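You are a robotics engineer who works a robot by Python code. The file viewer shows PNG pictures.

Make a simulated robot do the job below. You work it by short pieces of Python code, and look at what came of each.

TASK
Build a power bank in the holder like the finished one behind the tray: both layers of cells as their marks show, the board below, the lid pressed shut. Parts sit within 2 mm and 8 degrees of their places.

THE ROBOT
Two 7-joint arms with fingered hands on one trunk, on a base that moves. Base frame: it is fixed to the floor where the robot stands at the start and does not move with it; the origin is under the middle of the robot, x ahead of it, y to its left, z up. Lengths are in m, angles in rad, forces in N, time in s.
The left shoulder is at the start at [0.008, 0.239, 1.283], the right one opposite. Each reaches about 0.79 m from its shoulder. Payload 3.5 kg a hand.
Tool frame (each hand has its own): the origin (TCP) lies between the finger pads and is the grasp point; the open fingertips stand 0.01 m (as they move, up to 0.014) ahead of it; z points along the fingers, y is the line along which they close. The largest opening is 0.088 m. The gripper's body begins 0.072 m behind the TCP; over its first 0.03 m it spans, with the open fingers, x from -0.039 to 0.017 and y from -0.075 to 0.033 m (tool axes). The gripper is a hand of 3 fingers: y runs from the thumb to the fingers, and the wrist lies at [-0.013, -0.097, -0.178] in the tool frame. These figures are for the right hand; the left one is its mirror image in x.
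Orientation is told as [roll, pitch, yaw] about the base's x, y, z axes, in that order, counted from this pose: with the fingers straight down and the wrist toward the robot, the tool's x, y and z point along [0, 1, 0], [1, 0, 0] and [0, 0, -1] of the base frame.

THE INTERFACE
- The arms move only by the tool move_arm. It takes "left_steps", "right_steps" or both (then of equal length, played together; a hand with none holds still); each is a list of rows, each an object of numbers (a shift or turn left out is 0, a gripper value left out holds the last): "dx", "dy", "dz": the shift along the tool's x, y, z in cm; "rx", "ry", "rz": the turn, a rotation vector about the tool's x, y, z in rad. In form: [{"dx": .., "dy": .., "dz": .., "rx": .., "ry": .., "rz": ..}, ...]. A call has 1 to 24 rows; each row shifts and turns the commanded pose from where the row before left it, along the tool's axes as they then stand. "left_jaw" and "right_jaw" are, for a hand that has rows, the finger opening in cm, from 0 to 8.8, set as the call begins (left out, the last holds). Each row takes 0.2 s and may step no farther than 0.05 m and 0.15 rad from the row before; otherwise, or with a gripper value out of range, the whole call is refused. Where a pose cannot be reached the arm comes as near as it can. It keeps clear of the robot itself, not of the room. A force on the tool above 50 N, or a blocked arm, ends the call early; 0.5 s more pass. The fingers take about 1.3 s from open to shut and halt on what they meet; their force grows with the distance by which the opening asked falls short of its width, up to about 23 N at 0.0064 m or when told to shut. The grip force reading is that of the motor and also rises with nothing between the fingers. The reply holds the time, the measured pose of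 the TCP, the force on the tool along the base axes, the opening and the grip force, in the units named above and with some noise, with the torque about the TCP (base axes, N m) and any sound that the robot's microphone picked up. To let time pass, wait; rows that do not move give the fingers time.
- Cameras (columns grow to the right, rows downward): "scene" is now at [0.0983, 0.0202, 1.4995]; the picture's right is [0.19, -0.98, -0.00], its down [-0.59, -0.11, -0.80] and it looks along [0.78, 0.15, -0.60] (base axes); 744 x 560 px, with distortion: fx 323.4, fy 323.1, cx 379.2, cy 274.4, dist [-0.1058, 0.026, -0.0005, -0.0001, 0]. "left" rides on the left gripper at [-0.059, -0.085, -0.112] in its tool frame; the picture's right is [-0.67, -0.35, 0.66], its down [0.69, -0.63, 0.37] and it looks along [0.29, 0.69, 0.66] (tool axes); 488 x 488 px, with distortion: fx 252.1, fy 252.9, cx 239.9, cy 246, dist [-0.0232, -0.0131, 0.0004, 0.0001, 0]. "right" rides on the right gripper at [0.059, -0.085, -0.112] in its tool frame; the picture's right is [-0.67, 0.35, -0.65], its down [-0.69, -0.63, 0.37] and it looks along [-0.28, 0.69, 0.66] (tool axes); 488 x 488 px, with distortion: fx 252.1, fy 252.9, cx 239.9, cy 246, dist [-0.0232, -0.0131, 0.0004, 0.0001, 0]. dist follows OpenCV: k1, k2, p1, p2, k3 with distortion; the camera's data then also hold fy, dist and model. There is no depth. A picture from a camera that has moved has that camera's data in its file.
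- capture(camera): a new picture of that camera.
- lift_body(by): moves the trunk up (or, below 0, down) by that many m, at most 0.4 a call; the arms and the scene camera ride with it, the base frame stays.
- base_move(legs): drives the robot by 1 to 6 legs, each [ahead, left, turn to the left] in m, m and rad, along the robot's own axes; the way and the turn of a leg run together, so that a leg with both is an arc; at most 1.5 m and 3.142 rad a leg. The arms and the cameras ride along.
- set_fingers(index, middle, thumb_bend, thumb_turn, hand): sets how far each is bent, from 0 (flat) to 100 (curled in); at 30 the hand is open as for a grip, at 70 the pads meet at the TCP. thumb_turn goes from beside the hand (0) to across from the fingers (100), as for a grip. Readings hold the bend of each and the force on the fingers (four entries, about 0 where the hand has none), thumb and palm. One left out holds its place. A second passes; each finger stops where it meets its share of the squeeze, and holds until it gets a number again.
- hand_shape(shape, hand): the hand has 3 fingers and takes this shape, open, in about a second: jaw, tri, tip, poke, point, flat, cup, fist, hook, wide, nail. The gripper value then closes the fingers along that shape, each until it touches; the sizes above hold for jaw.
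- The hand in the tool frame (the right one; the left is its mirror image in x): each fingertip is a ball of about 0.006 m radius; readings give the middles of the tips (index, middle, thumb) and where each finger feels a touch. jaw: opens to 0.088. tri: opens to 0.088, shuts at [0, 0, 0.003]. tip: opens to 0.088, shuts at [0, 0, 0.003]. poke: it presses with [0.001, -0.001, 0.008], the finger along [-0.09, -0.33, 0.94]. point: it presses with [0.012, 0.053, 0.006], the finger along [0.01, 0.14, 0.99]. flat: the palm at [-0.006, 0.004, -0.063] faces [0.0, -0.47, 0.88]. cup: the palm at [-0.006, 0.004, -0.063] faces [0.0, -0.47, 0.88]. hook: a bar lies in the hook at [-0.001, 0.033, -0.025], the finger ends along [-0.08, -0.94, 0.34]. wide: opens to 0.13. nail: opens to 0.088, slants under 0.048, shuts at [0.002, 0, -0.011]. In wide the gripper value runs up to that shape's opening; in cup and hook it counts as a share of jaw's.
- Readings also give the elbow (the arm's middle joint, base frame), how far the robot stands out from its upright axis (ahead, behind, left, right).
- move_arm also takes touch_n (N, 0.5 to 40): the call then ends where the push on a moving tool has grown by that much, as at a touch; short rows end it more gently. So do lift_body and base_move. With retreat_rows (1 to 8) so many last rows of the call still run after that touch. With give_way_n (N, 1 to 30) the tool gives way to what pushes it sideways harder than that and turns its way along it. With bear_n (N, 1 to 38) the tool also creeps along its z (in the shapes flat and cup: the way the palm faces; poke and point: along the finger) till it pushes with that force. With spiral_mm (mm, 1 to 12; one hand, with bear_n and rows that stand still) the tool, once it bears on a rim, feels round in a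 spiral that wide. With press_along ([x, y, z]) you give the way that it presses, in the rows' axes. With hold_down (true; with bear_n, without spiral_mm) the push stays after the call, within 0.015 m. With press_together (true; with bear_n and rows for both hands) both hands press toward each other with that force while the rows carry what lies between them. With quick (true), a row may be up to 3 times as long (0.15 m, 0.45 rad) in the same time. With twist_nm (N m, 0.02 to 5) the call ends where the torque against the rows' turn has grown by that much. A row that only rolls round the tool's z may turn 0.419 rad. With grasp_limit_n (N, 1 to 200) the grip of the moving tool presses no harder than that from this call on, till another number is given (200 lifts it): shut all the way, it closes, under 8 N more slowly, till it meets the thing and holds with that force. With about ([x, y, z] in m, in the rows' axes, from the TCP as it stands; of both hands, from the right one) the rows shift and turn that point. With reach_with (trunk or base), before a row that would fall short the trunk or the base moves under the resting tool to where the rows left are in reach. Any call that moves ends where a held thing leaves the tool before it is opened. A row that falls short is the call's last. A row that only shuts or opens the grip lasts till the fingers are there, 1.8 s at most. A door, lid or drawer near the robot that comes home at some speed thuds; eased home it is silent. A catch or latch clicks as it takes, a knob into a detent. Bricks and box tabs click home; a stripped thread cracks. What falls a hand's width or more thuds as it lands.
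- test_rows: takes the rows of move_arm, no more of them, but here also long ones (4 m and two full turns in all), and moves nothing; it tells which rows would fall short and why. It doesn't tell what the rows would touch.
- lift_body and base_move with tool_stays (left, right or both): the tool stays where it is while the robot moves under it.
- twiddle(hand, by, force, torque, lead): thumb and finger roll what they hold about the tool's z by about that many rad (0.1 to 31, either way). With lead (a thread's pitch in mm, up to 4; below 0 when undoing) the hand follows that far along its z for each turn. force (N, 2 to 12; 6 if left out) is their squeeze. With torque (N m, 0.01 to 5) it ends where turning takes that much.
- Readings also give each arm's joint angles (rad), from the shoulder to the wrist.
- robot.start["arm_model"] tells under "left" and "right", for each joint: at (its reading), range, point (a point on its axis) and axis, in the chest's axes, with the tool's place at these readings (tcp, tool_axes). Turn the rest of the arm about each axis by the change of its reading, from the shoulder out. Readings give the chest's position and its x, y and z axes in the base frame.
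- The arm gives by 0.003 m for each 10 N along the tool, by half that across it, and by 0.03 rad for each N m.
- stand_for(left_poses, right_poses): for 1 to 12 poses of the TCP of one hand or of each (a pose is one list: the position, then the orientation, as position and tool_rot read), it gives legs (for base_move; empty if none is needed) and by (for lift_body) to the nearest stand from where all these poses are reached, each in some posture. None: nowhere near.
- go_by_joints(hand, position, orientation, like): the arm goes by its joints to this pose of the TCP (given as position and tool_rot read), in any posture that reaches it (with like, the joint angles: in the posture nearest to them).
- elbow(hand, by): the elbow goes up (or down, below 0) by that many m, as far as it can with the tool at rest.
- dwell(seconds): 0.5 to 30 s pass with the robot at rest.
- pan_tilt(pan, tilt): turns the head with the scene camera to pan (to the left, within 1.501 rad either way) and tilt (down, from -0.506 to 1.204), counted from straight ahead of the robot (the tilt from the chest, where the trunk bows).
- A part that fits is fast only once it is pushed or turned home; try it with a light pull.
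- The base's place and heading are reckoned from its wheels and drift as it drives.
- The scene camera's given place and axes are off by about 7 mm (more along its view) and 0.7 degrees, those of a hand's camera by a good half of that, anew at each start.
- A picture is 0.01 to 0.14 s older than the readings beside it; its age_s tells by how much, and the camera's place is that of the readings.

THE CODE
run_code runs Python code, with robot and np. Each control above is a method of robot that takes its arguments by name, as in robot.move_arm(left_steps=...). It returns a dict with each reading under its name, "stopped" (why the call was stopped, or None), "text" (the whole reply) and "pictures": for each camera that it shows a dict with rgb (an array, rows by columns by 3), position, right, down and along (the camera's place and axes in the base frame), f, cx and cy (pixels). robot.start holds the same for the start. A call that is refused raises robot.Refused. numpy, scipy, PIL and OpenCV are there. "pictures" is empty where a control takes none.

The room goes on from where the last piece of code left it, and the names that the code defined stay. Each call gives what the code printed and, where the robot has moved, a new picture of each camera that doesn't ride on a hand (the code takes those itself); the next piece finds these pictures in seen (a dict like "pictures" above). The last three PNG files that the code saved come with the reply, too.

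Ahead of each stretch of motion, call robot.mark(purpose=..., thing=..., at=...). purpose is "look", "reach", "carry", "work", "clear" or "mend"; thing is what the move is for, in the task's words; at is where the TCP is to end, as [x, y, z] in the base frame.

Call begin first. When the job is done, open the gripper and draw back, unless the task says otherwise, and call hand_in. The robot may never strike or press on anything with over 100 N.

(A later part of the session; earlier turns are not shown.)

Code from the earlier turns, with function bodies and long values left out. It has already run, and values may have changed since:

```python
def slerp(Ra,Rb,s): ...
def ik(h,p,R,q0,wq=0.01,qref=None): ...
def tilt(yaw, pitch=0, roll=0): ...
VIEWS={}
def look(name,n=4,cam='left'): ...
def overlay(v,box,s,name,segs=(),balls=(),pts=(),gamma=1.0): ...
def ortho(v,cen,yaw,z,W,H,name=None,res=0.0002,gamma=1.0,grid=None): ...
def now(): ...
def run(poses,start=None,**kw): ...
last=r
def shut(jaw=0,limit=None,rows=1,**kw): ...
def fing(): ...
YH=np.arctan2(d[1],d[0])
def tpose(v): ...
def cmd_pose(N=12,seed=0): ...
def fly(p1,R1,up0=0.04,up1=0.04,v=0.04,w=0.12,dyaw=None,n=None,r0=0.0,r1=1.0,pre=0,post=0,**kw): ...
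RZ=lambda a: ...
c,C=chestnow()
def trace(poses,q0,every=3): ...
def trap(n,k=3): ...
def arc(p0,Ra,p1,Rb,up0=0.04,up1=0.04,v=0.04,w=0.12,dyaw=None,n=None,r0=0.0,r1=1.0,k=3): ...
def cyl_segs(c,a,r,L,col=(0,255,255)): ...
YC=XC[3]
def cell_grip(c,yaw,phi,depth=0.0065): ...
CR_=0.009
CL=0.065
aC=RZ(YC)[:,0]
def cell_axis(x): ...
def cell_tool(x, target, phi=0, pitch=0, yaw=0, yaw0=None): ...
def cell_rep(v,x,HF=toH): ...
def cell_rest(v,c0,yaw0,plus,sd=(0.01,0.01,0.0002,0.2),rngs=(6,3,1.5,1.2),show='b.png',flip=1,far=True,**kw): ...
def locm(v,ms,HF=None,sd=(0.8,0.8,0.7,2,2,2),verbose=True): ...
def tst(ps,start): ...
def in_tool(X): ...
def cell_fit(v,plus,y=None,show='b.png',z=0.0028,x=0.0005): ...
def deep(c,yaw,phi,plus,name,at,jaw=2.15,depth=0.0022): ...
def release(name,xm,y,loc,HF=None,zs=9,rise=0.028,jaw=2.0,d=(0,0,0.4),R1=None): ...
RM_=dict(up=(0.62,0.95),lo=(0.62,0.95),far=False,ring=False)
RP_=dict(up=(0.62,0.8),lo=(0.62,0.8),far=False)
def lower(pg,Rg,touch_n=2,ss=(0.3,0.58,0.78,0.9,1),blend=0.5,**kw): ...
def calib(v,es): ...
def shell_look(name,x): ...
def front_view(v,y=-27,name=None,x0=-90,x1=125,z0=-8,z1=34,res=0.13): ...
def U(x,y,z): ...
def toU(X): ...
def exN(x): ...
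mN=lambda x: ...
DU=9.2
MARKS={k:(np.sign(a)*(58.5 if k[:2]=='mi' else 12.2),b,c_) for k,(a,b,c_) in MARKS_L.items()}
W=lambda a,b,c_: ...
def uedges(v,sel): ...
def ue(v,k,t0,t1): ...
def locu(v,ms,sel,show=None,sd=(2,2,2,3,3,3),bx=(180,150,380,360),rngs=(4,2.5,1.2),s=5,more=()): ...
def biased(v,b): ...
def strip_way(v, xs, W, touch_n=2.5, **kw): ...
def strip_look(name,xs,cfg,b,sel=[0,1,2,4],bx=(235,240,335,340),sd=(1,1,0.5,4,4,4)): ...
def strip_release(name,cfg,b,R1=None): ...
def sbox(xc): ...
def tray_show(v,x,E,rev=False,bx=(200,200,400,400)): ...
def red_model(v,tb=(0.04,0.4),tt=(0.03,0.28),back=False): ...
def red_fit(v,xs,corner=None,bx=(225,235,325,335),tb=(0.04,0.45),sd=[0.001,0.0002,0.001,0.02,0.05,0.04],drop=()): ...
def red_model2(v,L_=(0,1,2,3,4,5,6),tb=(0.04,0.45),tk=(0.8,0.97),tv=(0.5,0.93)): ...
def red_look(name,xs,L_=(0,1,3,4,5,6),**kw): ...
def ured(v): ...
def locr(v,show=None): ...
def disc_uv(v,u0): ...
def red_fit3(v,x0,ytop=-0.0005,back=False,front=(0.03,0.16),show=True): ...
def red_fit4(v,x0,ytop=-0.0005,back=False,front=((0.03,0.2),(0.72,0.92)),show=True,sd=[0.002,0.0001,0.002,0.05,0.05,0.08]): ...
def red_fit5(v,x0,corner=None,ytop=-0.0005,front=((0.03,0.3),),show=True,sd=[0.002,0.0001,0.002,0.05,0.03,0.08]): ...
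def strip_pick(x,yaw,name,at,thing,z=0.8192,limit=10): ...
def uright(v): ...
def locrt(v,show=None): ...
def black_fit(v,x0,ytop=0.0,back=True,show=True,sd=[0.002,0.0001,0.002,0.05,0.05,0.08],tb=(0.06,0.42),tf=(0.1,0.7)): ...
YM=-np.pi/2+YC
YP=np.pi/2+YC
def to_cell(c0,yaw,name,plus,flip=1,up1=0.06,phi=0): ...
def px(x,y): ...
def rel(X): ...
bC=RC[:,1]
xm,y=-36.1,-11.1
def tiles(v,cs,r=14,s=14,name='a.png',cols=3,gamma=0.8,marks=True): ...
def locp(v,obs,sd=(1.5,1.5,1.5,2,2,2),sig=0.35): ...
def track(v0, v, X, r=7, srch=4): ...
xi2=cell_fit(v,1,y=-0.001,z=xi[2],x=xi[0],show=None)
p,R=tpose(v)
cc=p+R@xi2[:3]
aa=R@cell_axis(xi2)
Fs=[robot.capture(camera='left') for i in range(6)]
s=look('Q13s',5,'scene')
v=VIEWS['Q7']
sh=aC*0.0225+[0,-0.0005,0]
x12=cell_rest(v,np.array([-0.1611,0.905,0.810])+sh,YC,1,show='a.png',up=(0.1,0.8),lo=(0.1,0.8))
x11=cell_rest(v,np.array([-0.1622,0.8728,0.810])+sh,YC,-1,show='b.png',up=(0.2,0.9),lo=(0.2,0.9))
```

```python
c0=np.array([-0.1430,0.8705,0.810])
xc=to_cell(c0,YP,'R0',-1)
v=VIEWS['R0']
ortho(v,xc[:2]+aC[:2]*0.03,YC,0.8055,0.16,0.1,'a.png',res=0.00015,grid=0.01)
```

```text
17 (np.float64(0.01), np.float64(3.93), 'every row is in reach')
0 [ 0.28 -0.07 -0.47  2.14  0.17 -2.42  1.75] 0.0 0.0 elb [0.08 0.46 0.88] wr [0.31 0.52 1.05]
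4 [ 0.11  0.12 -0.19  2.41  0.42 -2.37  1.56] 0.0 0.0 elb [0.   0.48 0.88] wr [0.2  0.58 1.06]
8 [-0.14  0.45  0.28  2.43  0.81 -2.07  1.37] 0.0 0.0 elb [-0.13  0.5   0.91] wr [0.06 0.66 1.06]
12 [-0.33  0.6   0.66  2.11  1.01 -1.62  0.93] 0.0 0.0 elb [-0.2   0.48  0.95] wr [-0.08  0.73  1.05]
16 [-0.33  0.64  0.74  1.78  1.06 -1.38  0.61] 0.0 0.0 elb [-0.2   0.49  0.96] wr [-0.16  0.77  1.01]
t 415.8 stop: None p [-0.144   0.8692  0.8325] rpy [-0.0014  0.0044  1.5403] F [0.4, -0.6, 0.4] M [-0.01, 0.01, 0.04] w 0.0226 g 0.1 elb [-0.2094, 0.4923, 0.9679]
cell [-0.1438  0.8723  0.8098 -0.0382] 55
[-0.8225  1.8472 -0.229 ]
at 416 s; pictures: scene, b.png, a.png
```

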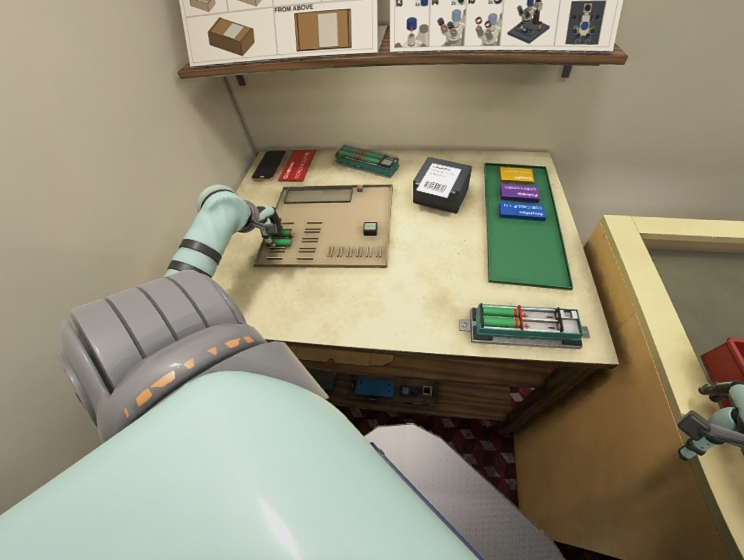

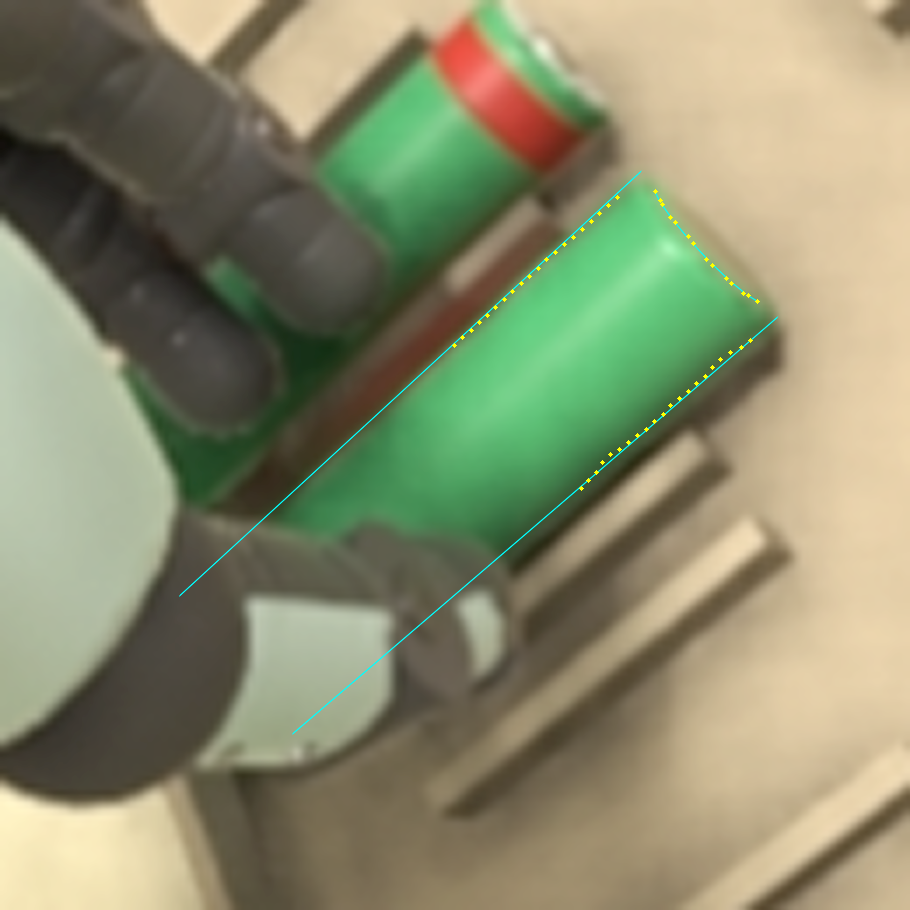

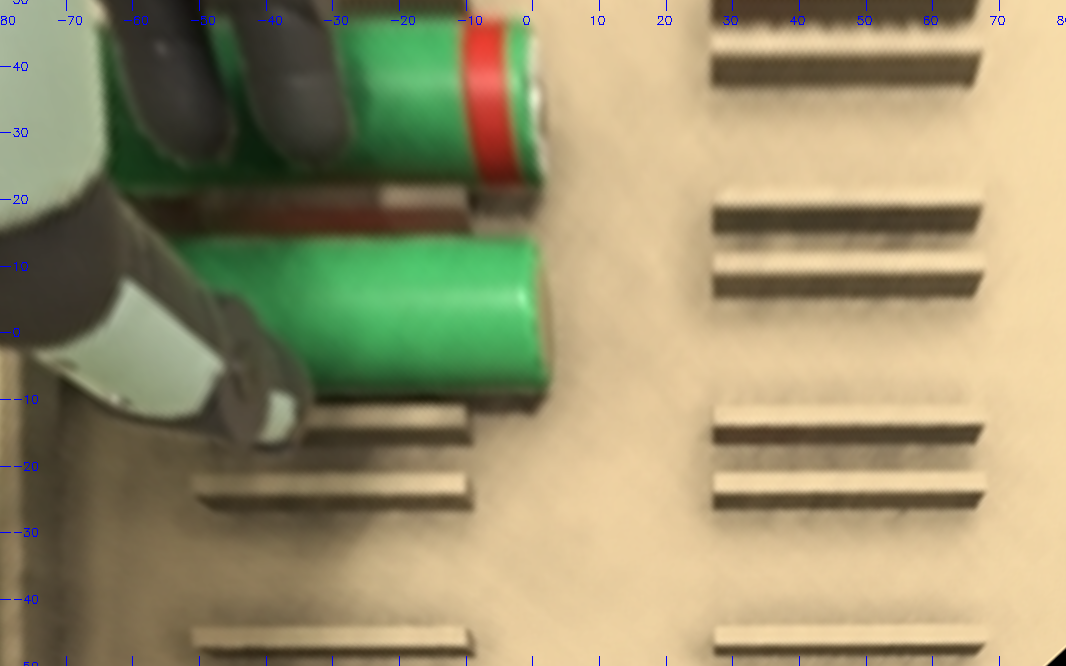

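```python
c0=xc[:3].copy()
def slide1(c0,yaw,phi,dist,total,depth=0.0085,dy=0):
    pg,Rg=cell_grip(c0,yaw,phi,depth=depth)
    lower(pg,Rg,ss=(0.35,0.68,0.9,1)); print(in_tool(c0))
    robot.mark(purpose='work',thing='cell',at=(pg+aC*total).round(4).tolist())
    shut(0,limit=4); fing()
    p,R=now(); e=pg+aC*dist+bC*dy; e[2]=p[2]+0.0006
    run([(p+(e-p)*[s,s,min(1,3*s)],R) for s in trap(3,1)],(p,R)); fing()
slide1(c0,YP,0,0.022,0.04,dy=-0.0007)
v=look('R1',4); xq=cell_rest(v,c0+aC*0.021,YC,-1,show='b.png',**RM_); print(rel(xq[:3]),xq[3]-YC)
ortho(v,c0[:2]+aC[:2]*0.03,YC,0.8055,0.16,0.1,'a.png',res=0.00015,grid=0.01)
```

```text
t 417.0 stop: stopped in row 3 (left hand): the force on the tool changed by as much as was asked; the commanded pose now lies on the row's line, as far along as the tool got p [-0.1433  0.8734  0.8231] rpy [-0.0028  0.0042  1.5397] F [-0.3, -0.6, 1.0] M [-0.02, 0.05, 0.02] w 0.023 g 0.1 elb [-0.2045, 0.4916, 0.9668]
   > left_touch: [-, [0.0094, 0.0235, 0.0051], -]
   > stopped in row 3 (left hand): the force on the tool changed by as much as was asked; the commanded pose now lies on the row's line, as far along as the tool got
tips [[-0.0051, 0.0173, 0.0041], [0.0096, 0.0161, 0.0033], [-0.0004, -0.0181, 0.0014]] ff [0.1, 1.2, 0.0, 0.0, 0.1, 0.1] q [-0.333, 0.641, 0.724, 1.778, 1.04, -1.363, 0.614]
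[ 0.54 -1.06 13.35]
t 418.1 stop: None p [-0.1431  0.8735  0.8233] rpy [-0.0034  0.0053  1.5396] F [0.3, -0.6, 2.6] M [-0.01, -0.02, -0.03] w 0.0055 g 4.0 elb [-0.2045, 0.4916, 0.9668]
   > left_mean force: [-0.25, 0.34, 1.41]
   > left_touch: [[-0.0057, 0.0049, 0.0071], [0.0089, 0.0051, 0.0073], [0.0, -0.0085, 0.0061]]
tips [[-0.0051, 0.0084, 0.0039], [0.0092, 0.0089, 0.0036], [0.0006, -0.0109, 0.0027]] ff [2.3, 0.7, 0.1, 0.0, 3.5, 0.0] q [-0.333, 0.642, 0.724, 1.778, 1.042, -1.365, 0.614]
t 419.2 stop: None p [-0.1234  0.8699  0.8267] rpy [0.0002 0.0049 1.5397] F [-1.4, 1.1, 3.4] M [0.04, -0.04, 0.03] w 0.0037 g 3.9 elb [-0.206, 0.497, 0.9594]
   > left_touch: [[-0.0076, 0.0042, 0.0082], [0.0133, 0.0041, 0.0089], [-0.0005, -0.0022, 0.0047]]
tips [[-0.0045, 0.0047, 0.0032], [0.0087, 0.0068, 0.0031], [0.0001, -0.0064, 0.0012]] ff [3.5, 0.7, 0.1, 0.0, 1.0, 0.0] q [-0.316, 0.63, 0.693, 1.833, 1.009, -1.408, 0.686]
cell [-0.1229  0.8694  0.8094 -0.0432] 33
[20.99 -2.23 -0.39] -0.008319195575576643
at 419 s; pictures: scene, b.png, a.png
```

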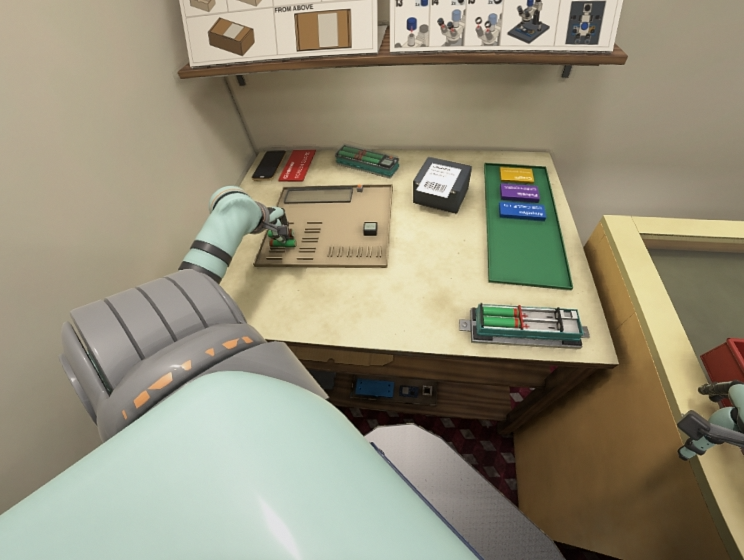

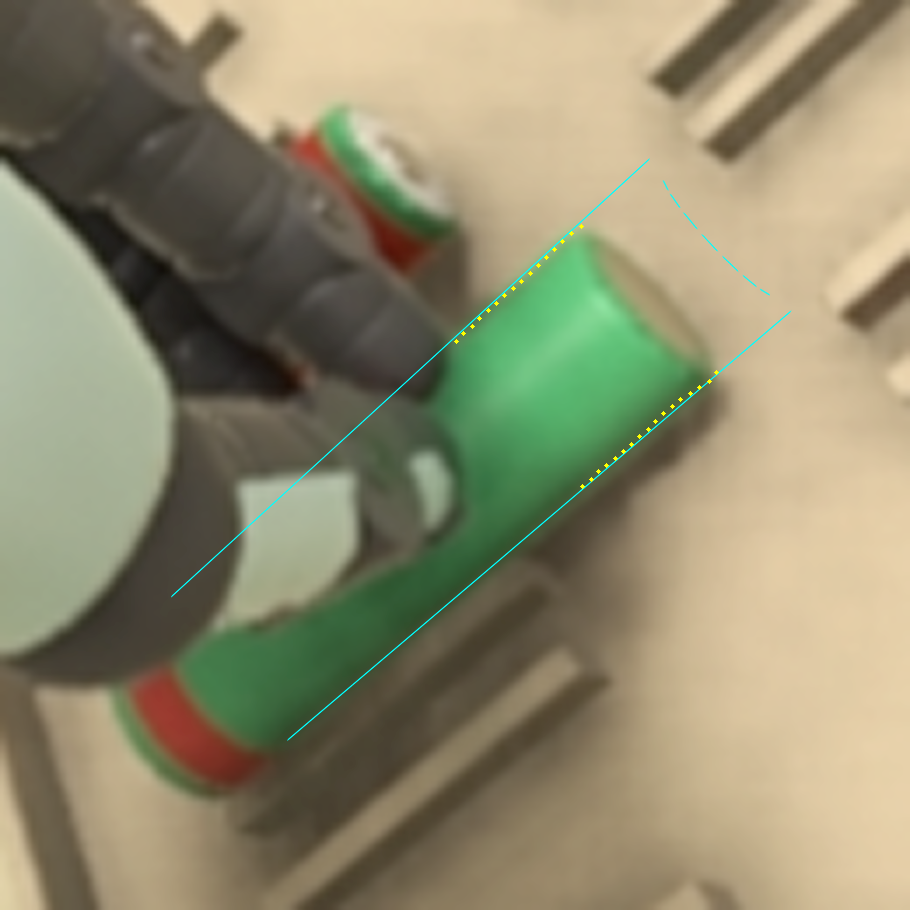

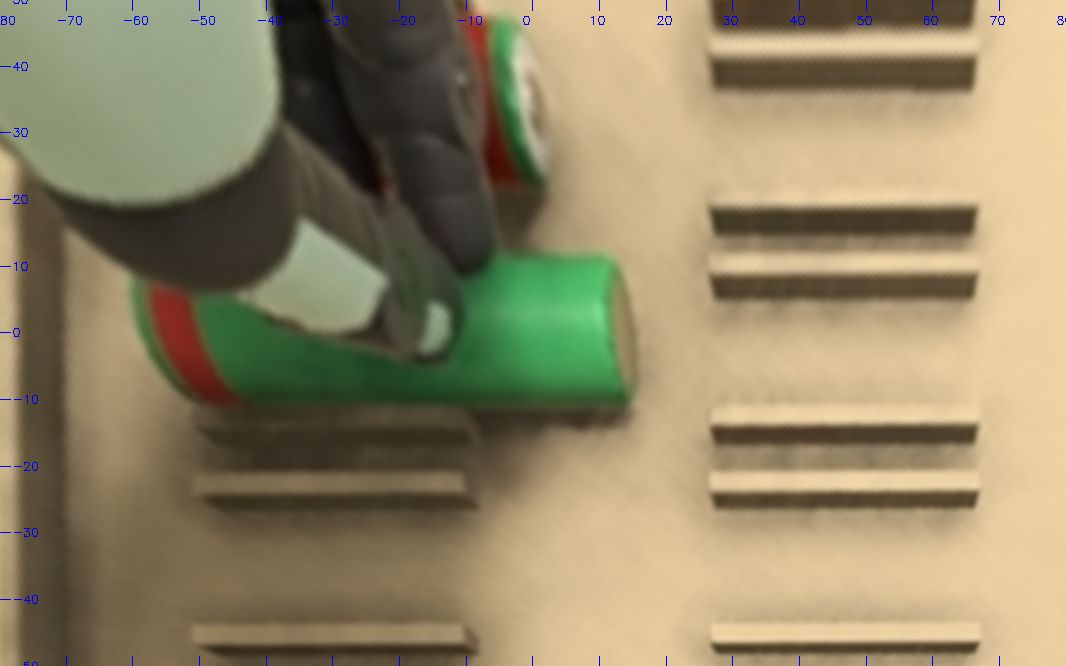

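```python
v=VIEWS['R1']; xq=cell_rest(v,c0+aC*0.0125-bC*0.002,YC,-1,show='b.png',**RM_); print(rel(xq[:3]),xq[3]-YC)
xn=cell_rest(VIEWS['R0'],np.array([-0.1433,0.9033,0.81]),YC,1,show=None,up=(0.62,0.8),lo=(0.62,0.8),far=False); print('neighbour',rel(xn[:3]))
cq=xq[:3].copy(); cq[2]=0.8098
pg,Rg=cell_grip(cq+aC*0.003-bC*0.0003,YP,0,depth=0.0085)
robot.mark(purpose='mend',thing='cell',at=pg.round(4).tolist())
p,R=now()
run([(p+(pg-p)*[a,a,s],slerp(R,Rg,a)) for a,s in((0.0,-0.03),(0.3,0.0),(0.8,0.35),(1,0.75),(1,1))],(p,R),left_jaw=1.9,touch_n=2); fing(); print(in_tool(cq))
```

```text
cell [-0.1318  0.8696  0.8095 -0.0431] 49
[12.12 -2.28 -0.27] -0.008169753135142739
cell [-0.1438  0.9037  0.8099 -0.0578] 70
neighbour [-1.1  31.38  0.15]
t 421.7 stop: stopped in row 5 (left hand): the force on the tool changed by as much as was asked; the commanded pose now lies on the row's line, as far along as the tool got p [-0.1262  0.8695  0.8214] rpy [-0.0004 -0.0042  1.5307] F [-0.6, -0.2, 1.6] M [0.01, -0.04, 0.0] w 0.0176 g 0.1 elb [-0.2028, 0.4947, 0.9558]
   > left_touch: [-, [0.0093, 0.0287, 0.0014], -]
   > stopped in row 5 (left hand): the force on the tool changed by as much as was asked; the commanded pose now lies on the row's line, as far along as the tool got
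tips [[-0.0046, 0.0157, 0.0024], [0.0091, 0.0151, 0.0028], [-0.0004, -0.0157, 0.0032]] ff [0.1, 1.2, 0.1, 0.0, 0.0, 0.0] q [-0.323, 0.621, 0.691, 1.819, 1.0, -1.37, 0.651]
[ 5.56 -0.14 11.59]
at 422 s; pictures: scene, b.png
```

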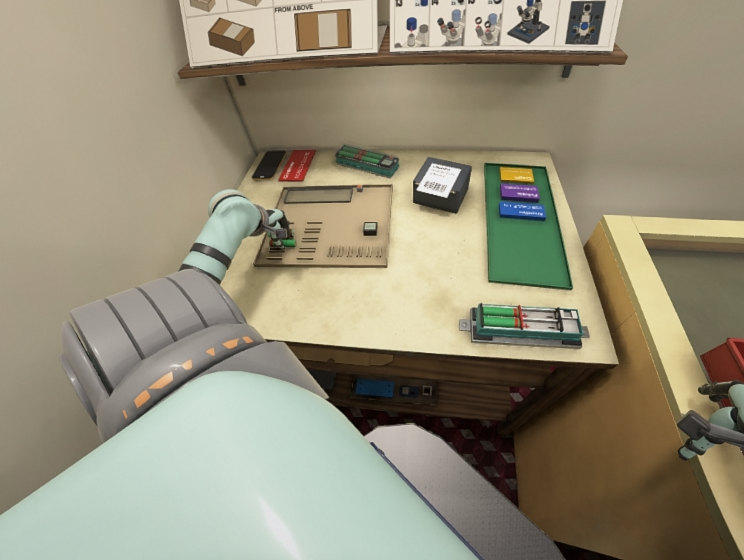

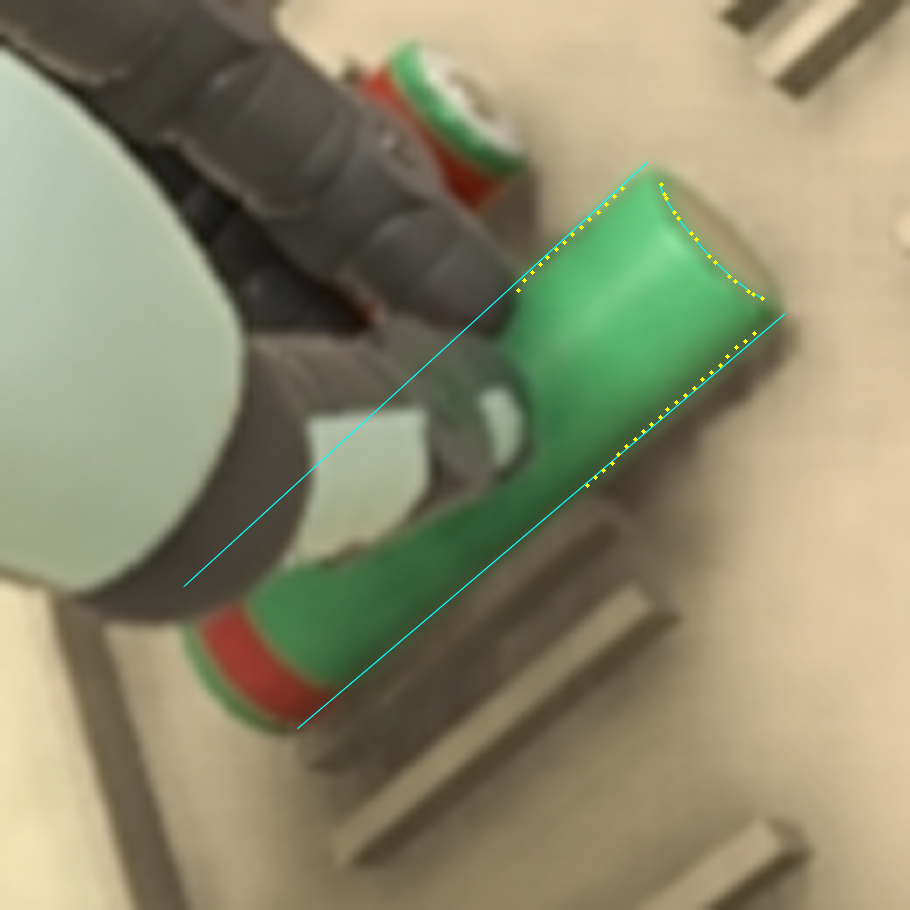

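```python
pg,Rg=cell_grip(cq+aC*0.004+bC*0.0003,YP,0.16,depth=0.0083)
p,R=now()
run([(p+(pg-p)*[a,a,s],slerp(R,Rg,a)) for a,s in((0.5,0.2),(0.9,0.65),(1,1))],(p,R),touch_n=2); fing(); print(in_tool(cq))
if in_tool(cq)[2]<10:
    robot.mark(purpose='work',thing='cell',at=(pg+aC*0.034).round(4).tolist())
    shut(0,limit=4); fing()
    p,R=now(); e=p+aC*0.0105+bC*0.0013
    run([(p+(e-p)*[s,s,1],R) for s in (0.3,0.75,1)],(p,R)); fing()
    v=look('R2',4); xq=cell_rest(v,cq+aC*0.0095+bC*0.001,YC,-1,show='b.png',**RM_); print(rel(xq[:3]),xq[3]-YC,rel(now()[0]))
    ortho(v,c0[:2]+aC[:2]*0.03,YC,0.8055,0.16,0.1,'a.png',res=0.00015,grid=0.01)
```

```text
t 423.1 stop: stopped in row 3 (left hand): the force on the tool changed by as much as was asked; the commanded pose now lies on the row's line, as far along as the tool got p [-0.1258  0.8673  0.8197] rpy [-0.0051 -0.1446  1.5366] F [-0.6, 1.1, 0.1] M [-0.02, 0.01, -0.01] w 0.0193 g 0.0 elb [-0.1936, 0.4641, 0.9461]
   > left_touch: [-, -, [-0.0025, -0.0194, 0.0084]]
   > stopped in row 3 (left hand): the force on the tool changed by as much as was asked; the commanded pose now lies on the row's line, as far along as the tool got
tips [[-0.0046, 0.0157, 0.0024], [0.0097, 0.0159, 0.0025], [-0.0001, -0.0149, 0.001]] ff [0.1, 0.0, 0.1, 0.1, 0.8, 0.0] q [-0.356, 0.522, 0.705, 1.873, 0.86, -1.183, 0.574]
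[ 6.11  0.73 10.05]
at 423 s; pictures: scene
```

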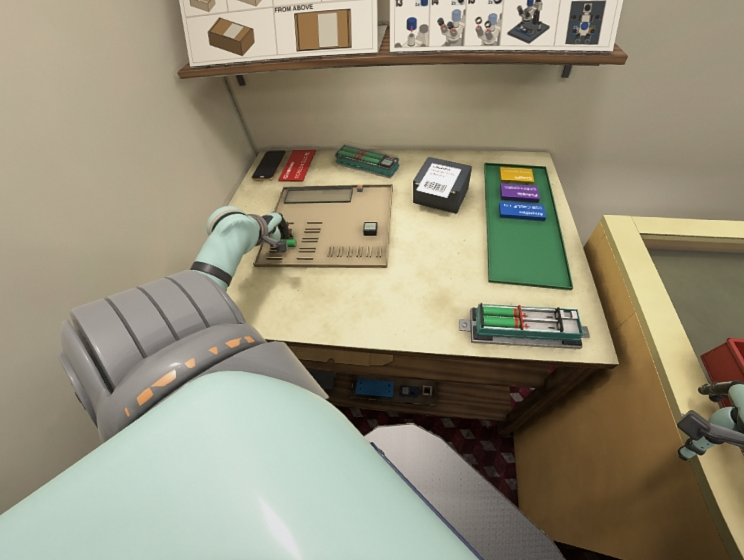

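```python
robot.mark(purpose='work',thing='cell',at=(now()[0]+aC*0.03).round(4).tolist())
shut(0,limit=4); fing()
p,R=now(); e=p+aC*0.0105+bC*0.0015
run([(p+(e-p)*[s,s,1],R) for s in (0.3,0.75,1)],(p,R)); fing()
v=look('R2',4); xq=cell_rest(v,cq+aC*0.0095+bC*0.001,YC,-1,show='b.png',**RM_); print(rel(xq[:3]),xq[3]-YC,rel(now()[0]))
ortho(v,c0[:2]+aC[:2]*0.03,YC,0.8055,0.16,0.1,'a.png',res=0.00015,grid=0.01)
```

```text
t 424.2 stop: None p [-0.1257  0.8672  0.8201] rpy [-0.0048 -0.1451  1.5365] F [-0.7, 0.4, 2.2] M [-0.03, 0.02, 0.0] w 0.0114 g 3.7 elb [-0.1936, 0.4641, 0.9461]
   > left_mean force: [0.0, 1.1, 1.28]
   > left_touch: [[-0.0051, 0.0085, 0.0048], [0.0098, 0.0079, 0.0054], [0.0003, -0.0093, 0.0048]]
tips [[-0.0047, 0.0111, 0.0036], [0.0093, 0.0115, 0.0033], [0.0002, -0.013, 0.0015]] ff [3.6, 1.1, 0.0, 0.0, 3.2, 0.1] q [-0.356, 0.522, 0.705, 1.874, 0.86, -1.183, 0.574]
t 425.2 stop: None p [-0.1155  0.8693  0.8195] rpy [-0.0054 -0.1443  1.5371] F [-0.4, 0.7, -0.3] M [-0.01, 0.03, 0.01] w 0.0118 g 4.0 elb [-0.1898, 0.4676, 0.9445]
   > left_touch: [[-0.005, 0.007, 0.0046], [0.01, 0.0067, 0.0049], [-0.0001, -0.0096, 0.0052]]
tips [[-0.0049, 0.0102, 0.0033], [0.0102, 0.0107, 0.0028], [-0.0009, -0.0139, 0.0028]] ff [2.2, 1.4, 0.0, 0.0, 3.4, 0.0] q [-0.337, 0.513, 0.691, 1.89, 0.838, -1.206, 0.602]
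cell [-0.1208  0.8708  0.8091 -0.0584] 54
[23.11 -0.69 -0.7 ] -0.0235227249513916 [28.37 -2.06  9.75]
at 425 s; pictures: scene, b.png, a.png
```

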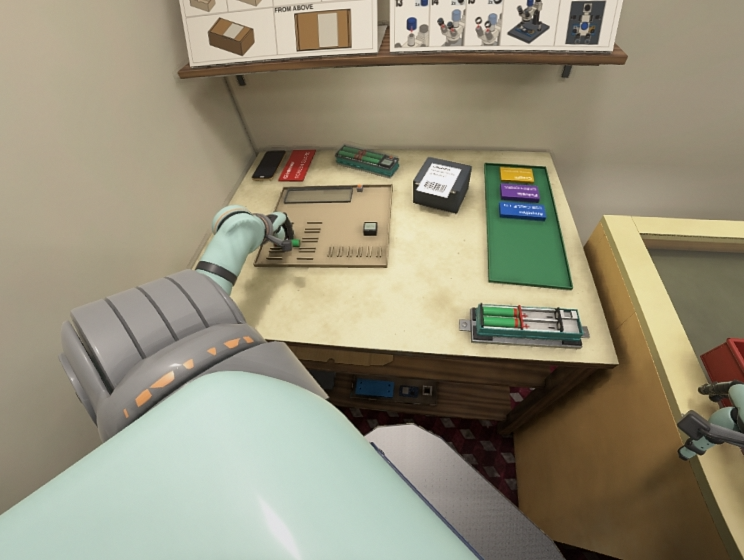

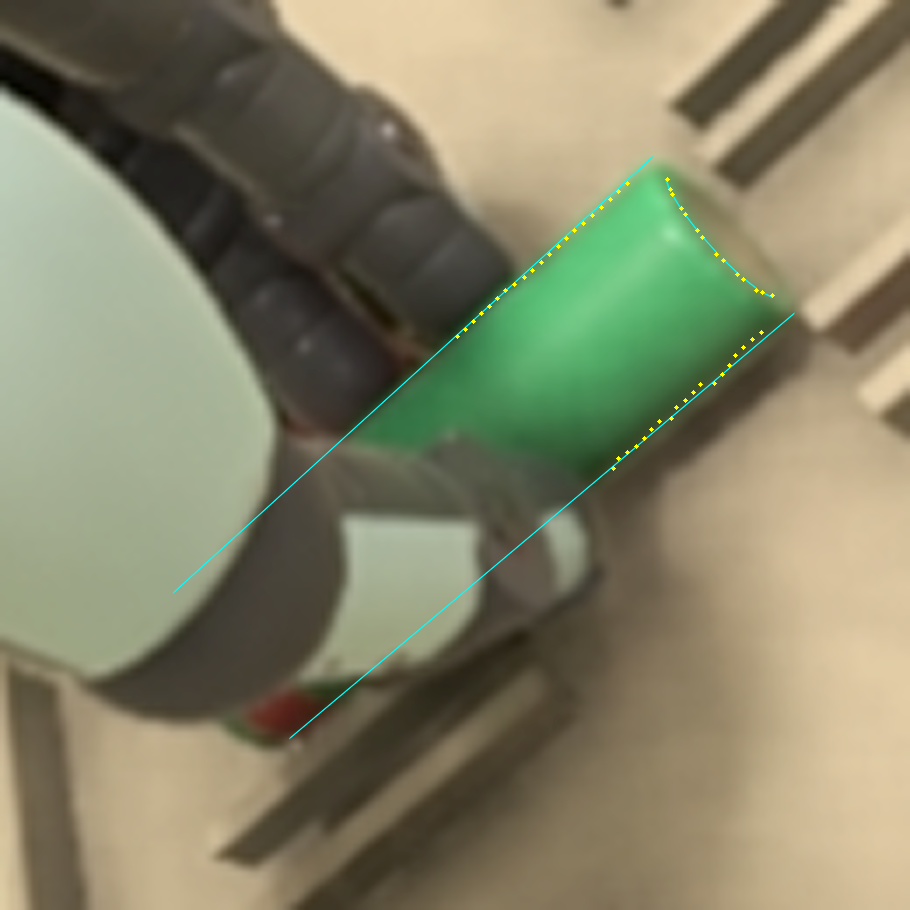

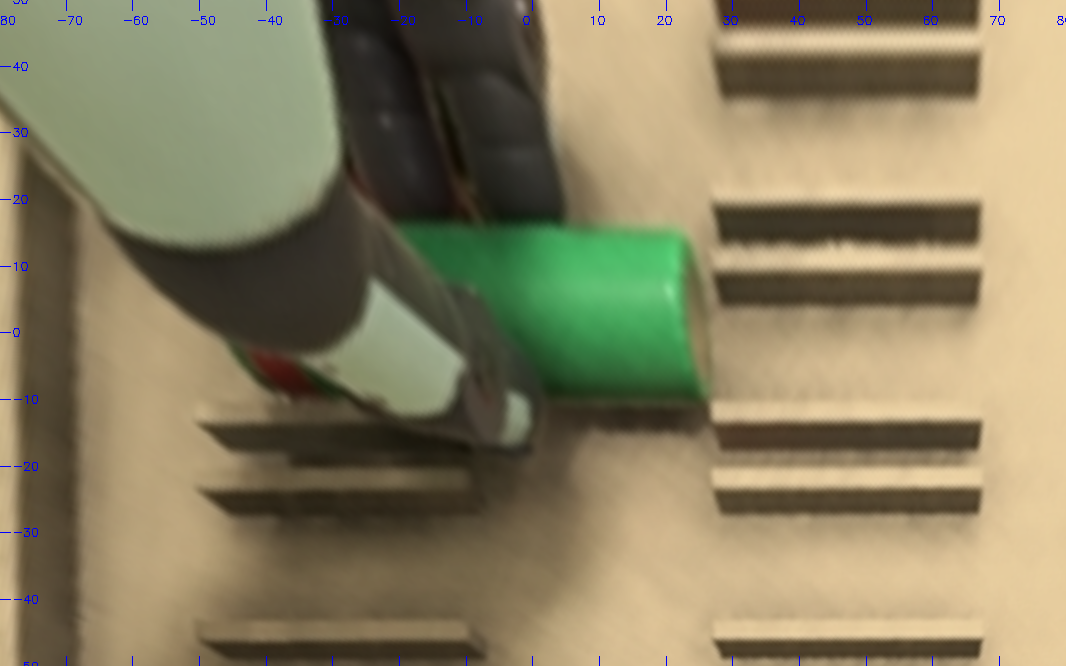

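```python
p,R=now(); R1=RZ(0.015)@R; up=np.array([0,0,0.0005])
run([(p+bC*0.0012+aC*0.0004+up,R1),(p+bC*0.0014+aC*0.004+up,R1),(p+bC*0.0013+aC*0.012+up,R1),(p+bC*0.0012+aC*0.020+up,R1),(p+bC*0.0012+aC*0.023+up,R1)],(p,R)); fing()
v=look('R3',4); xq=cell_rest(v,xq[:3]*[1,1,0]+[0,0,0.8098]+aC*0.0225+bC*0.0005,YC,-1,show='b.png',**RM_); print(rel(xq[:3]),xq[3]-YC,rel(now()[0]))
ortho(v,c0[:2]+aC[:2]*0.03,YC,0.8055,0.16,0.1,'a.png',res=0.00015,grid=0.01)
```

```text
t 426.4 stop: None p [-0.0926  0.8704  0.8198] rpy [-0.0059 -0.1399  1.5475] F [-1.0, -0.2, 0.3] M [0.0, 0.01, -0.02] w 0.0137 g 4.1 elb [-0.1761, 0.473, 0.9354]
   > left_touch: [[-0.0053, 0.0063, 0.004], [0.0098, 0.0079, 0.0037], [0.0009, -0.0093, 0.0043]]
tips [[-0.0049, 0.0102, 0.0033], [0.01, 0.0124, 0.0027], [0.0001, -0.0143, 0.001]] ff [2.3, 0.8, 0.0, 0.0, 3.9, 0.0] q [-0.293, 0.49, 0.658, 1.92, 0.782, -1.258, 0.663]
cell [-0.0983  0.8747  0.8074 -0.0424] 55
[45.4   3.97 -2.41] -0.007479528484415188 [51.29 -0.17 10.08]
at 426 s; pictures: scene, b.png, a.png
```

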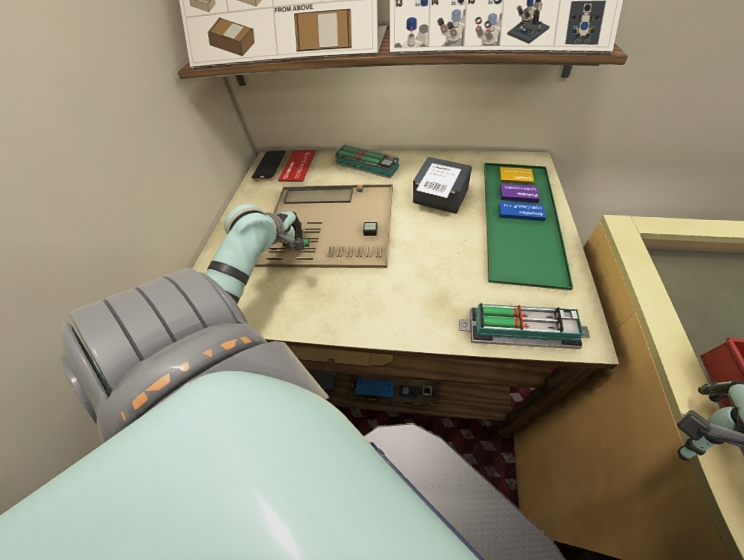

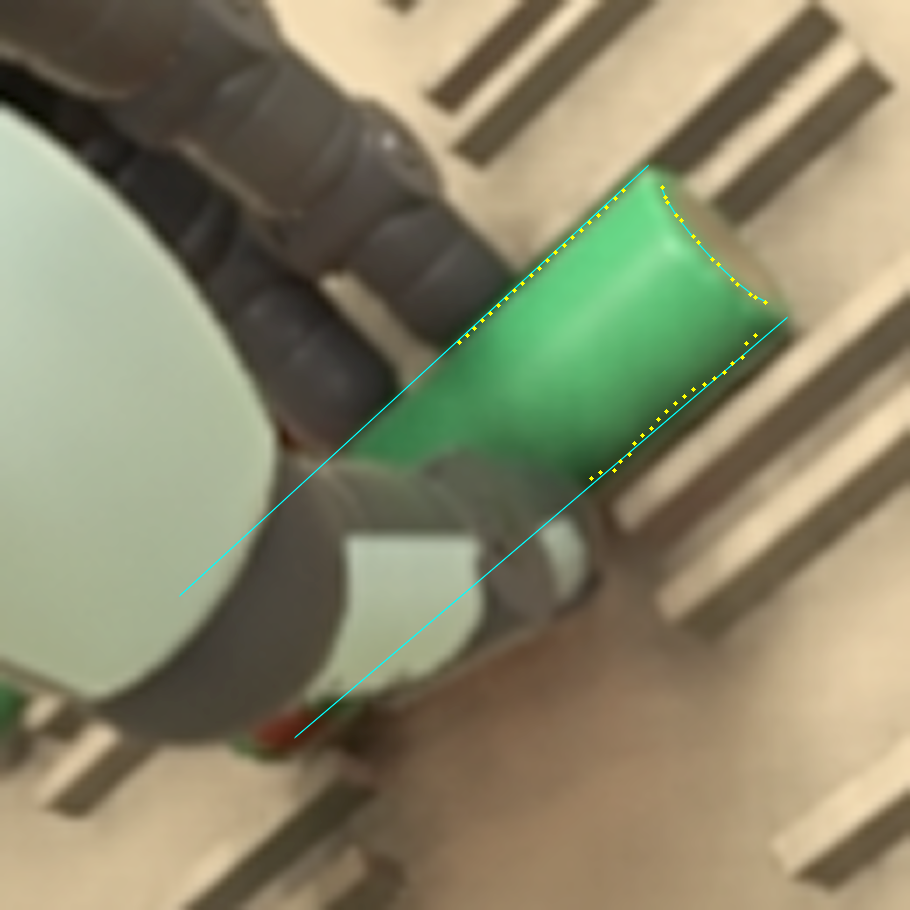

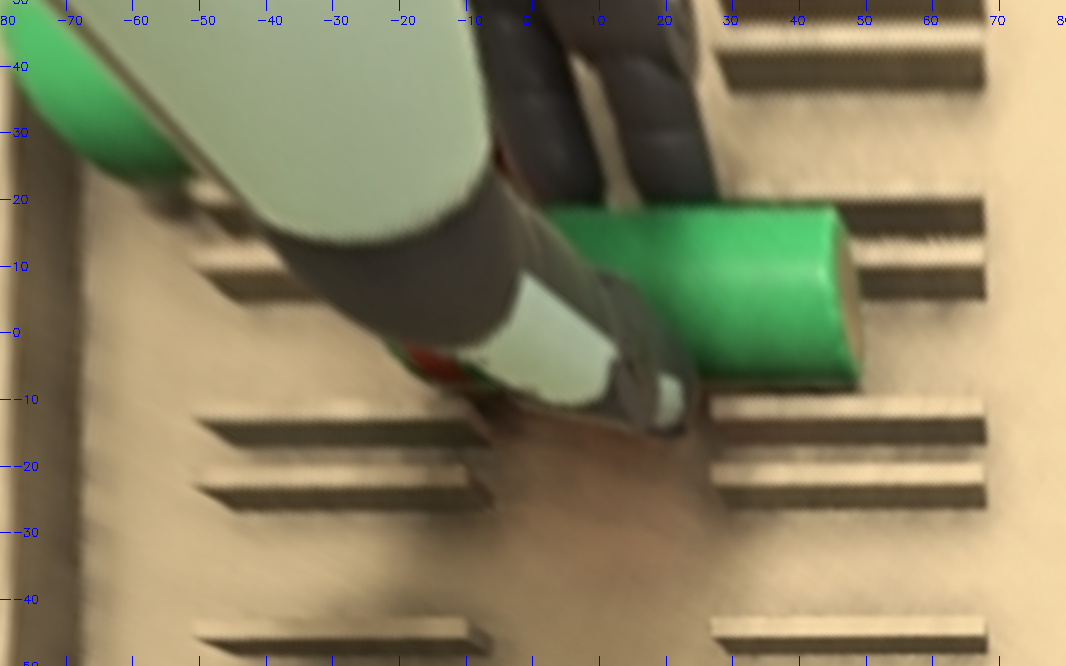

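```python
xm,y=35.5,11.1
cq=c0+aC*0.0455+bC*0.0003; cq[2]=0.8103
xi=deep(cq,YP,0.05,-1,'R4',U(xm,y,20),depth=0.0025,jaw=2.1)
```

```text
t 427.6 stop: None p [-0.0982  0.872   0.8131] rpy [ 0.0067 -0.0512  1.5395] F [1.0, 0.2, 0.4] M [-0.02, 0.01, 0.0] w 0.0194 g 0.0 elb [-0.184, 0.4876, 0.9402]
   > left_touch: [-, -, [-0.0029, -0.0202, 0.0095]]
tips [[-0.0054, 0.0139, 0.0031], [0.011, 0.0153, 0.0037], [0.0008, -0.0166, 0.0021]] ff [0.0, 0.3, 0.0, 0.1, 0.3, 0.0] q [-0.274, 0.545, 0.651, 1.868, 0.867, -1.353, 0.681]
[ 0.05 -1.08  2.77]
t 428.4 stop: None p [-0.0973  0.8724  0.8138] rpy [ 0.0066 -0.0525  1.5381] F [-0.2, -0.8, -0.5] M [-0.03, -0.03, 0.01] w 0.015 g 5.6 elb [-0.1808, 0.4877, 0.9396]
   > left_mean force: [-0.03, 0.07, 0.05]
   > left_touch: [[-0.0056, 0.0071, 0.0032], [0.0094, 0.0082, 0.003], [0.0003, -0.0097, 0.0018]]
tips [[-0.0048, 0.0119, 0.0037], [0.0089, 0.0131, 0.0029], [0.0004, -0.0151, 0.0018]] ff [3.1, 1.0, 0.1, 0.1, 4.3, 0.0] q [-0.276, 0.545, 0.653, 1.873, 0.867, -1.358, 0.684]
t 429.2 stop: None p [-0.0982  0.8691  0.8257] rpy [ 0.0068 -0.0534  1.5388] F [-0.1, 0.7, -0.6] M [-0.03, 0.02, -0.01] w 0.0141 g 6.2 elb [-0.1848, 0.489, 0.9447]
   > left_touch: [[-0.0052, 0.0088, 0.0042], [0.0096, 0.0072, 0.0033], [0.0, -0.0101, 0.0022]]
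tips [[-0.0054, 0.0117, 0.0045], [0.0101, 0.0131, 0.0032], [0.0002, -0.0146, 0.0016]] ff [4.3, 1.5, 0.0, 0.0, 5.8, 0.0] q [-0.281, 0.56, 0.665, 1.901, 0.897, -1.398, 0.709]
cell in tool [ 1.09 -0.95  3.13] [-0.015  0.002] 59
at 429 s; pictures: scene, b.png
```

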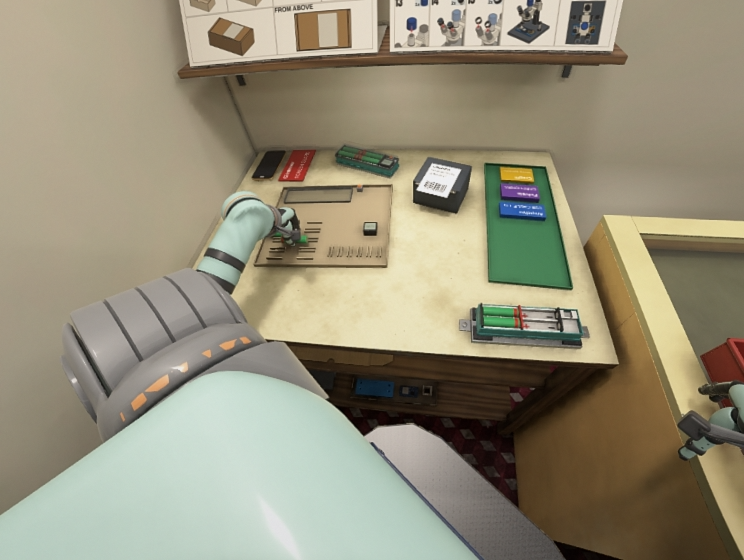

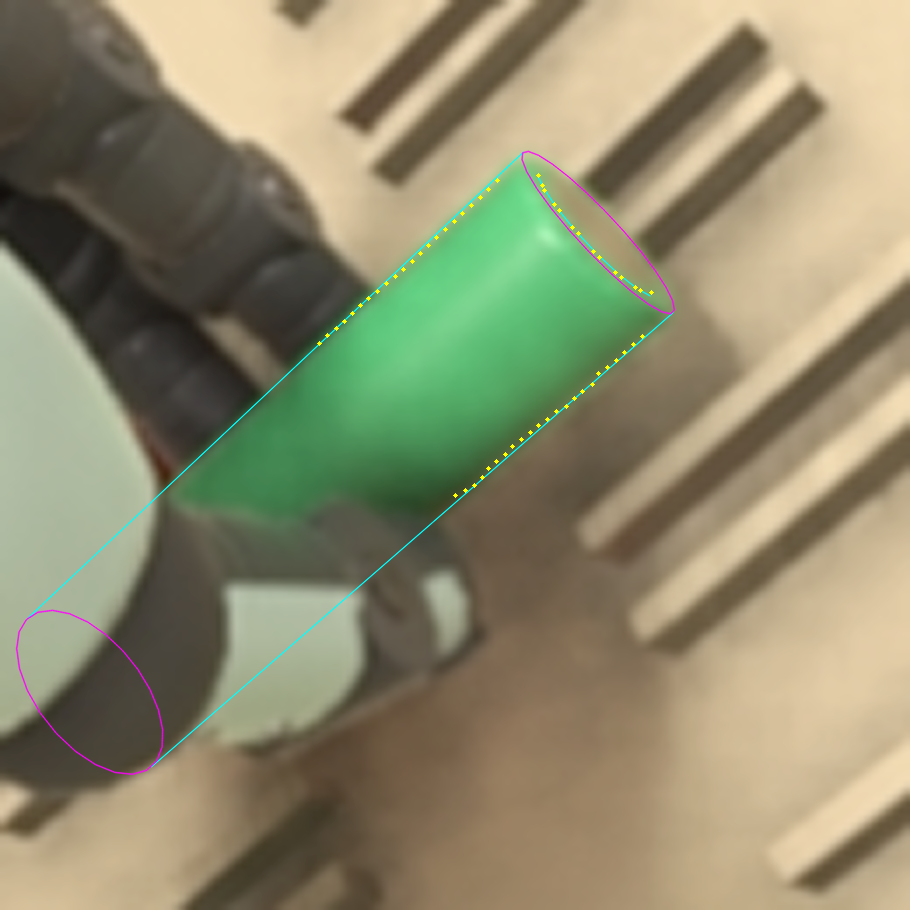

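```python
phi=0
pt,Rt=cell_tool(xi,U(xm+2.0,y+0.5,32),phi,0.055)
p,R,_=cmd_pose(); ps=arc(p,R,pt+[0,0,0.006],Rt,0.06,0.05,0.036); t=tst(ps,(p,R)); print(len(ps),t); trace(ps,np.array(last['left_joint angles']),every=6)
assert 'every row' in t[2]
fly(pt,Rt,up0=0.06,up1=0.05,v=0.036,post=0.006); fing()
v=look('R5',5)
locm(v,['pl_fr','mi_fr','mi_br'],U,sd=(1.5,1.5,1.2,2,2,2))
xi=cell_fit(v,-1,z=xi[2],x=xi[0]); cell_rep(v,xi,toU)
def stripsegs(xs): return [(U(x_+b*1.6,-23.25,17.8),U(x_+b*1.6,23.25,17.8)) for b in(-1,1) for x_ in xs]
overlay(v,(205,190,405,390),5,'a.png',pts=[U(m[0],m[1],0) for m in MARKS.values()],segs=stripsegs((0,70.6)))
```

```text
19 (np.float64(0.006), np.float64(3.59), 'every row is in reach')
0 [-0.28  0.57  0.67  1.91  0.91 -1.41  0.72] 0.0 0.0 elb [-0.18  0.49  0.94] wr [-0.11  0.76  1.01]
6 [-0.05  0.4   0.37  2.31  0.82 -2.03  1.24] 0.0 0.0 elb [-0.1   0.51  0.9 ] wr [0.05 0.69 1.06]
12 [ 0.29  0.01 -0.11  2.22  0.45 -2.41  1.56] 0.0 0.0 elb [0.07 0.49 0.88] wr [0.25 0.61 1.07]
18 [ 0.5  -0.15 -0.34  1.8   0.25 -2.31  1.81] 0.0 0.0 elb [0.15 0.48 0.91] wr [0.38 0.56 1.05]
t 434.4 stop: None p [0.412  0.6531 0.8674] rpy [-0.057   0.0064  1.5092] F [-0.9, 0.9, -0.6] M [0.01, 0.03, 0.02] w 0.014 g 6.6 elb [0.1309, 0.5295, 0.9151]
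   > left_touch: [[-0.0049, 0.0085, 0.0046], [0.0096, 0.0076, 0.0028], [-0.0003, -0.0104, 0.0029]]
tips [[-0.0049, 0.0107, 0.0045], [0.0093, 0.0119, 0.0022], [-0.0003, -0.0145, 0.0016]] ff [4.2, 1.5, 0.1, 0.0, 5.7, 0.0] q [0.56, 0.003, -0.471, 1.794, 0.536, -2.452, 2.089]
dv [-0.76  2.09 -1.37] [ 0.2 -0.4  0.1] [[0.4, -0.0], [-0.3, 0.2], [-0.0, -0.2]]
cell in tool [ 0.87 -1.12  3.49] [-0.012 -0.004] 58
left end [ 2.45 13.52 28.44] right end [67.32 14.16 32.45]
at 434 s; pictures: scene, b.png, a.png
```

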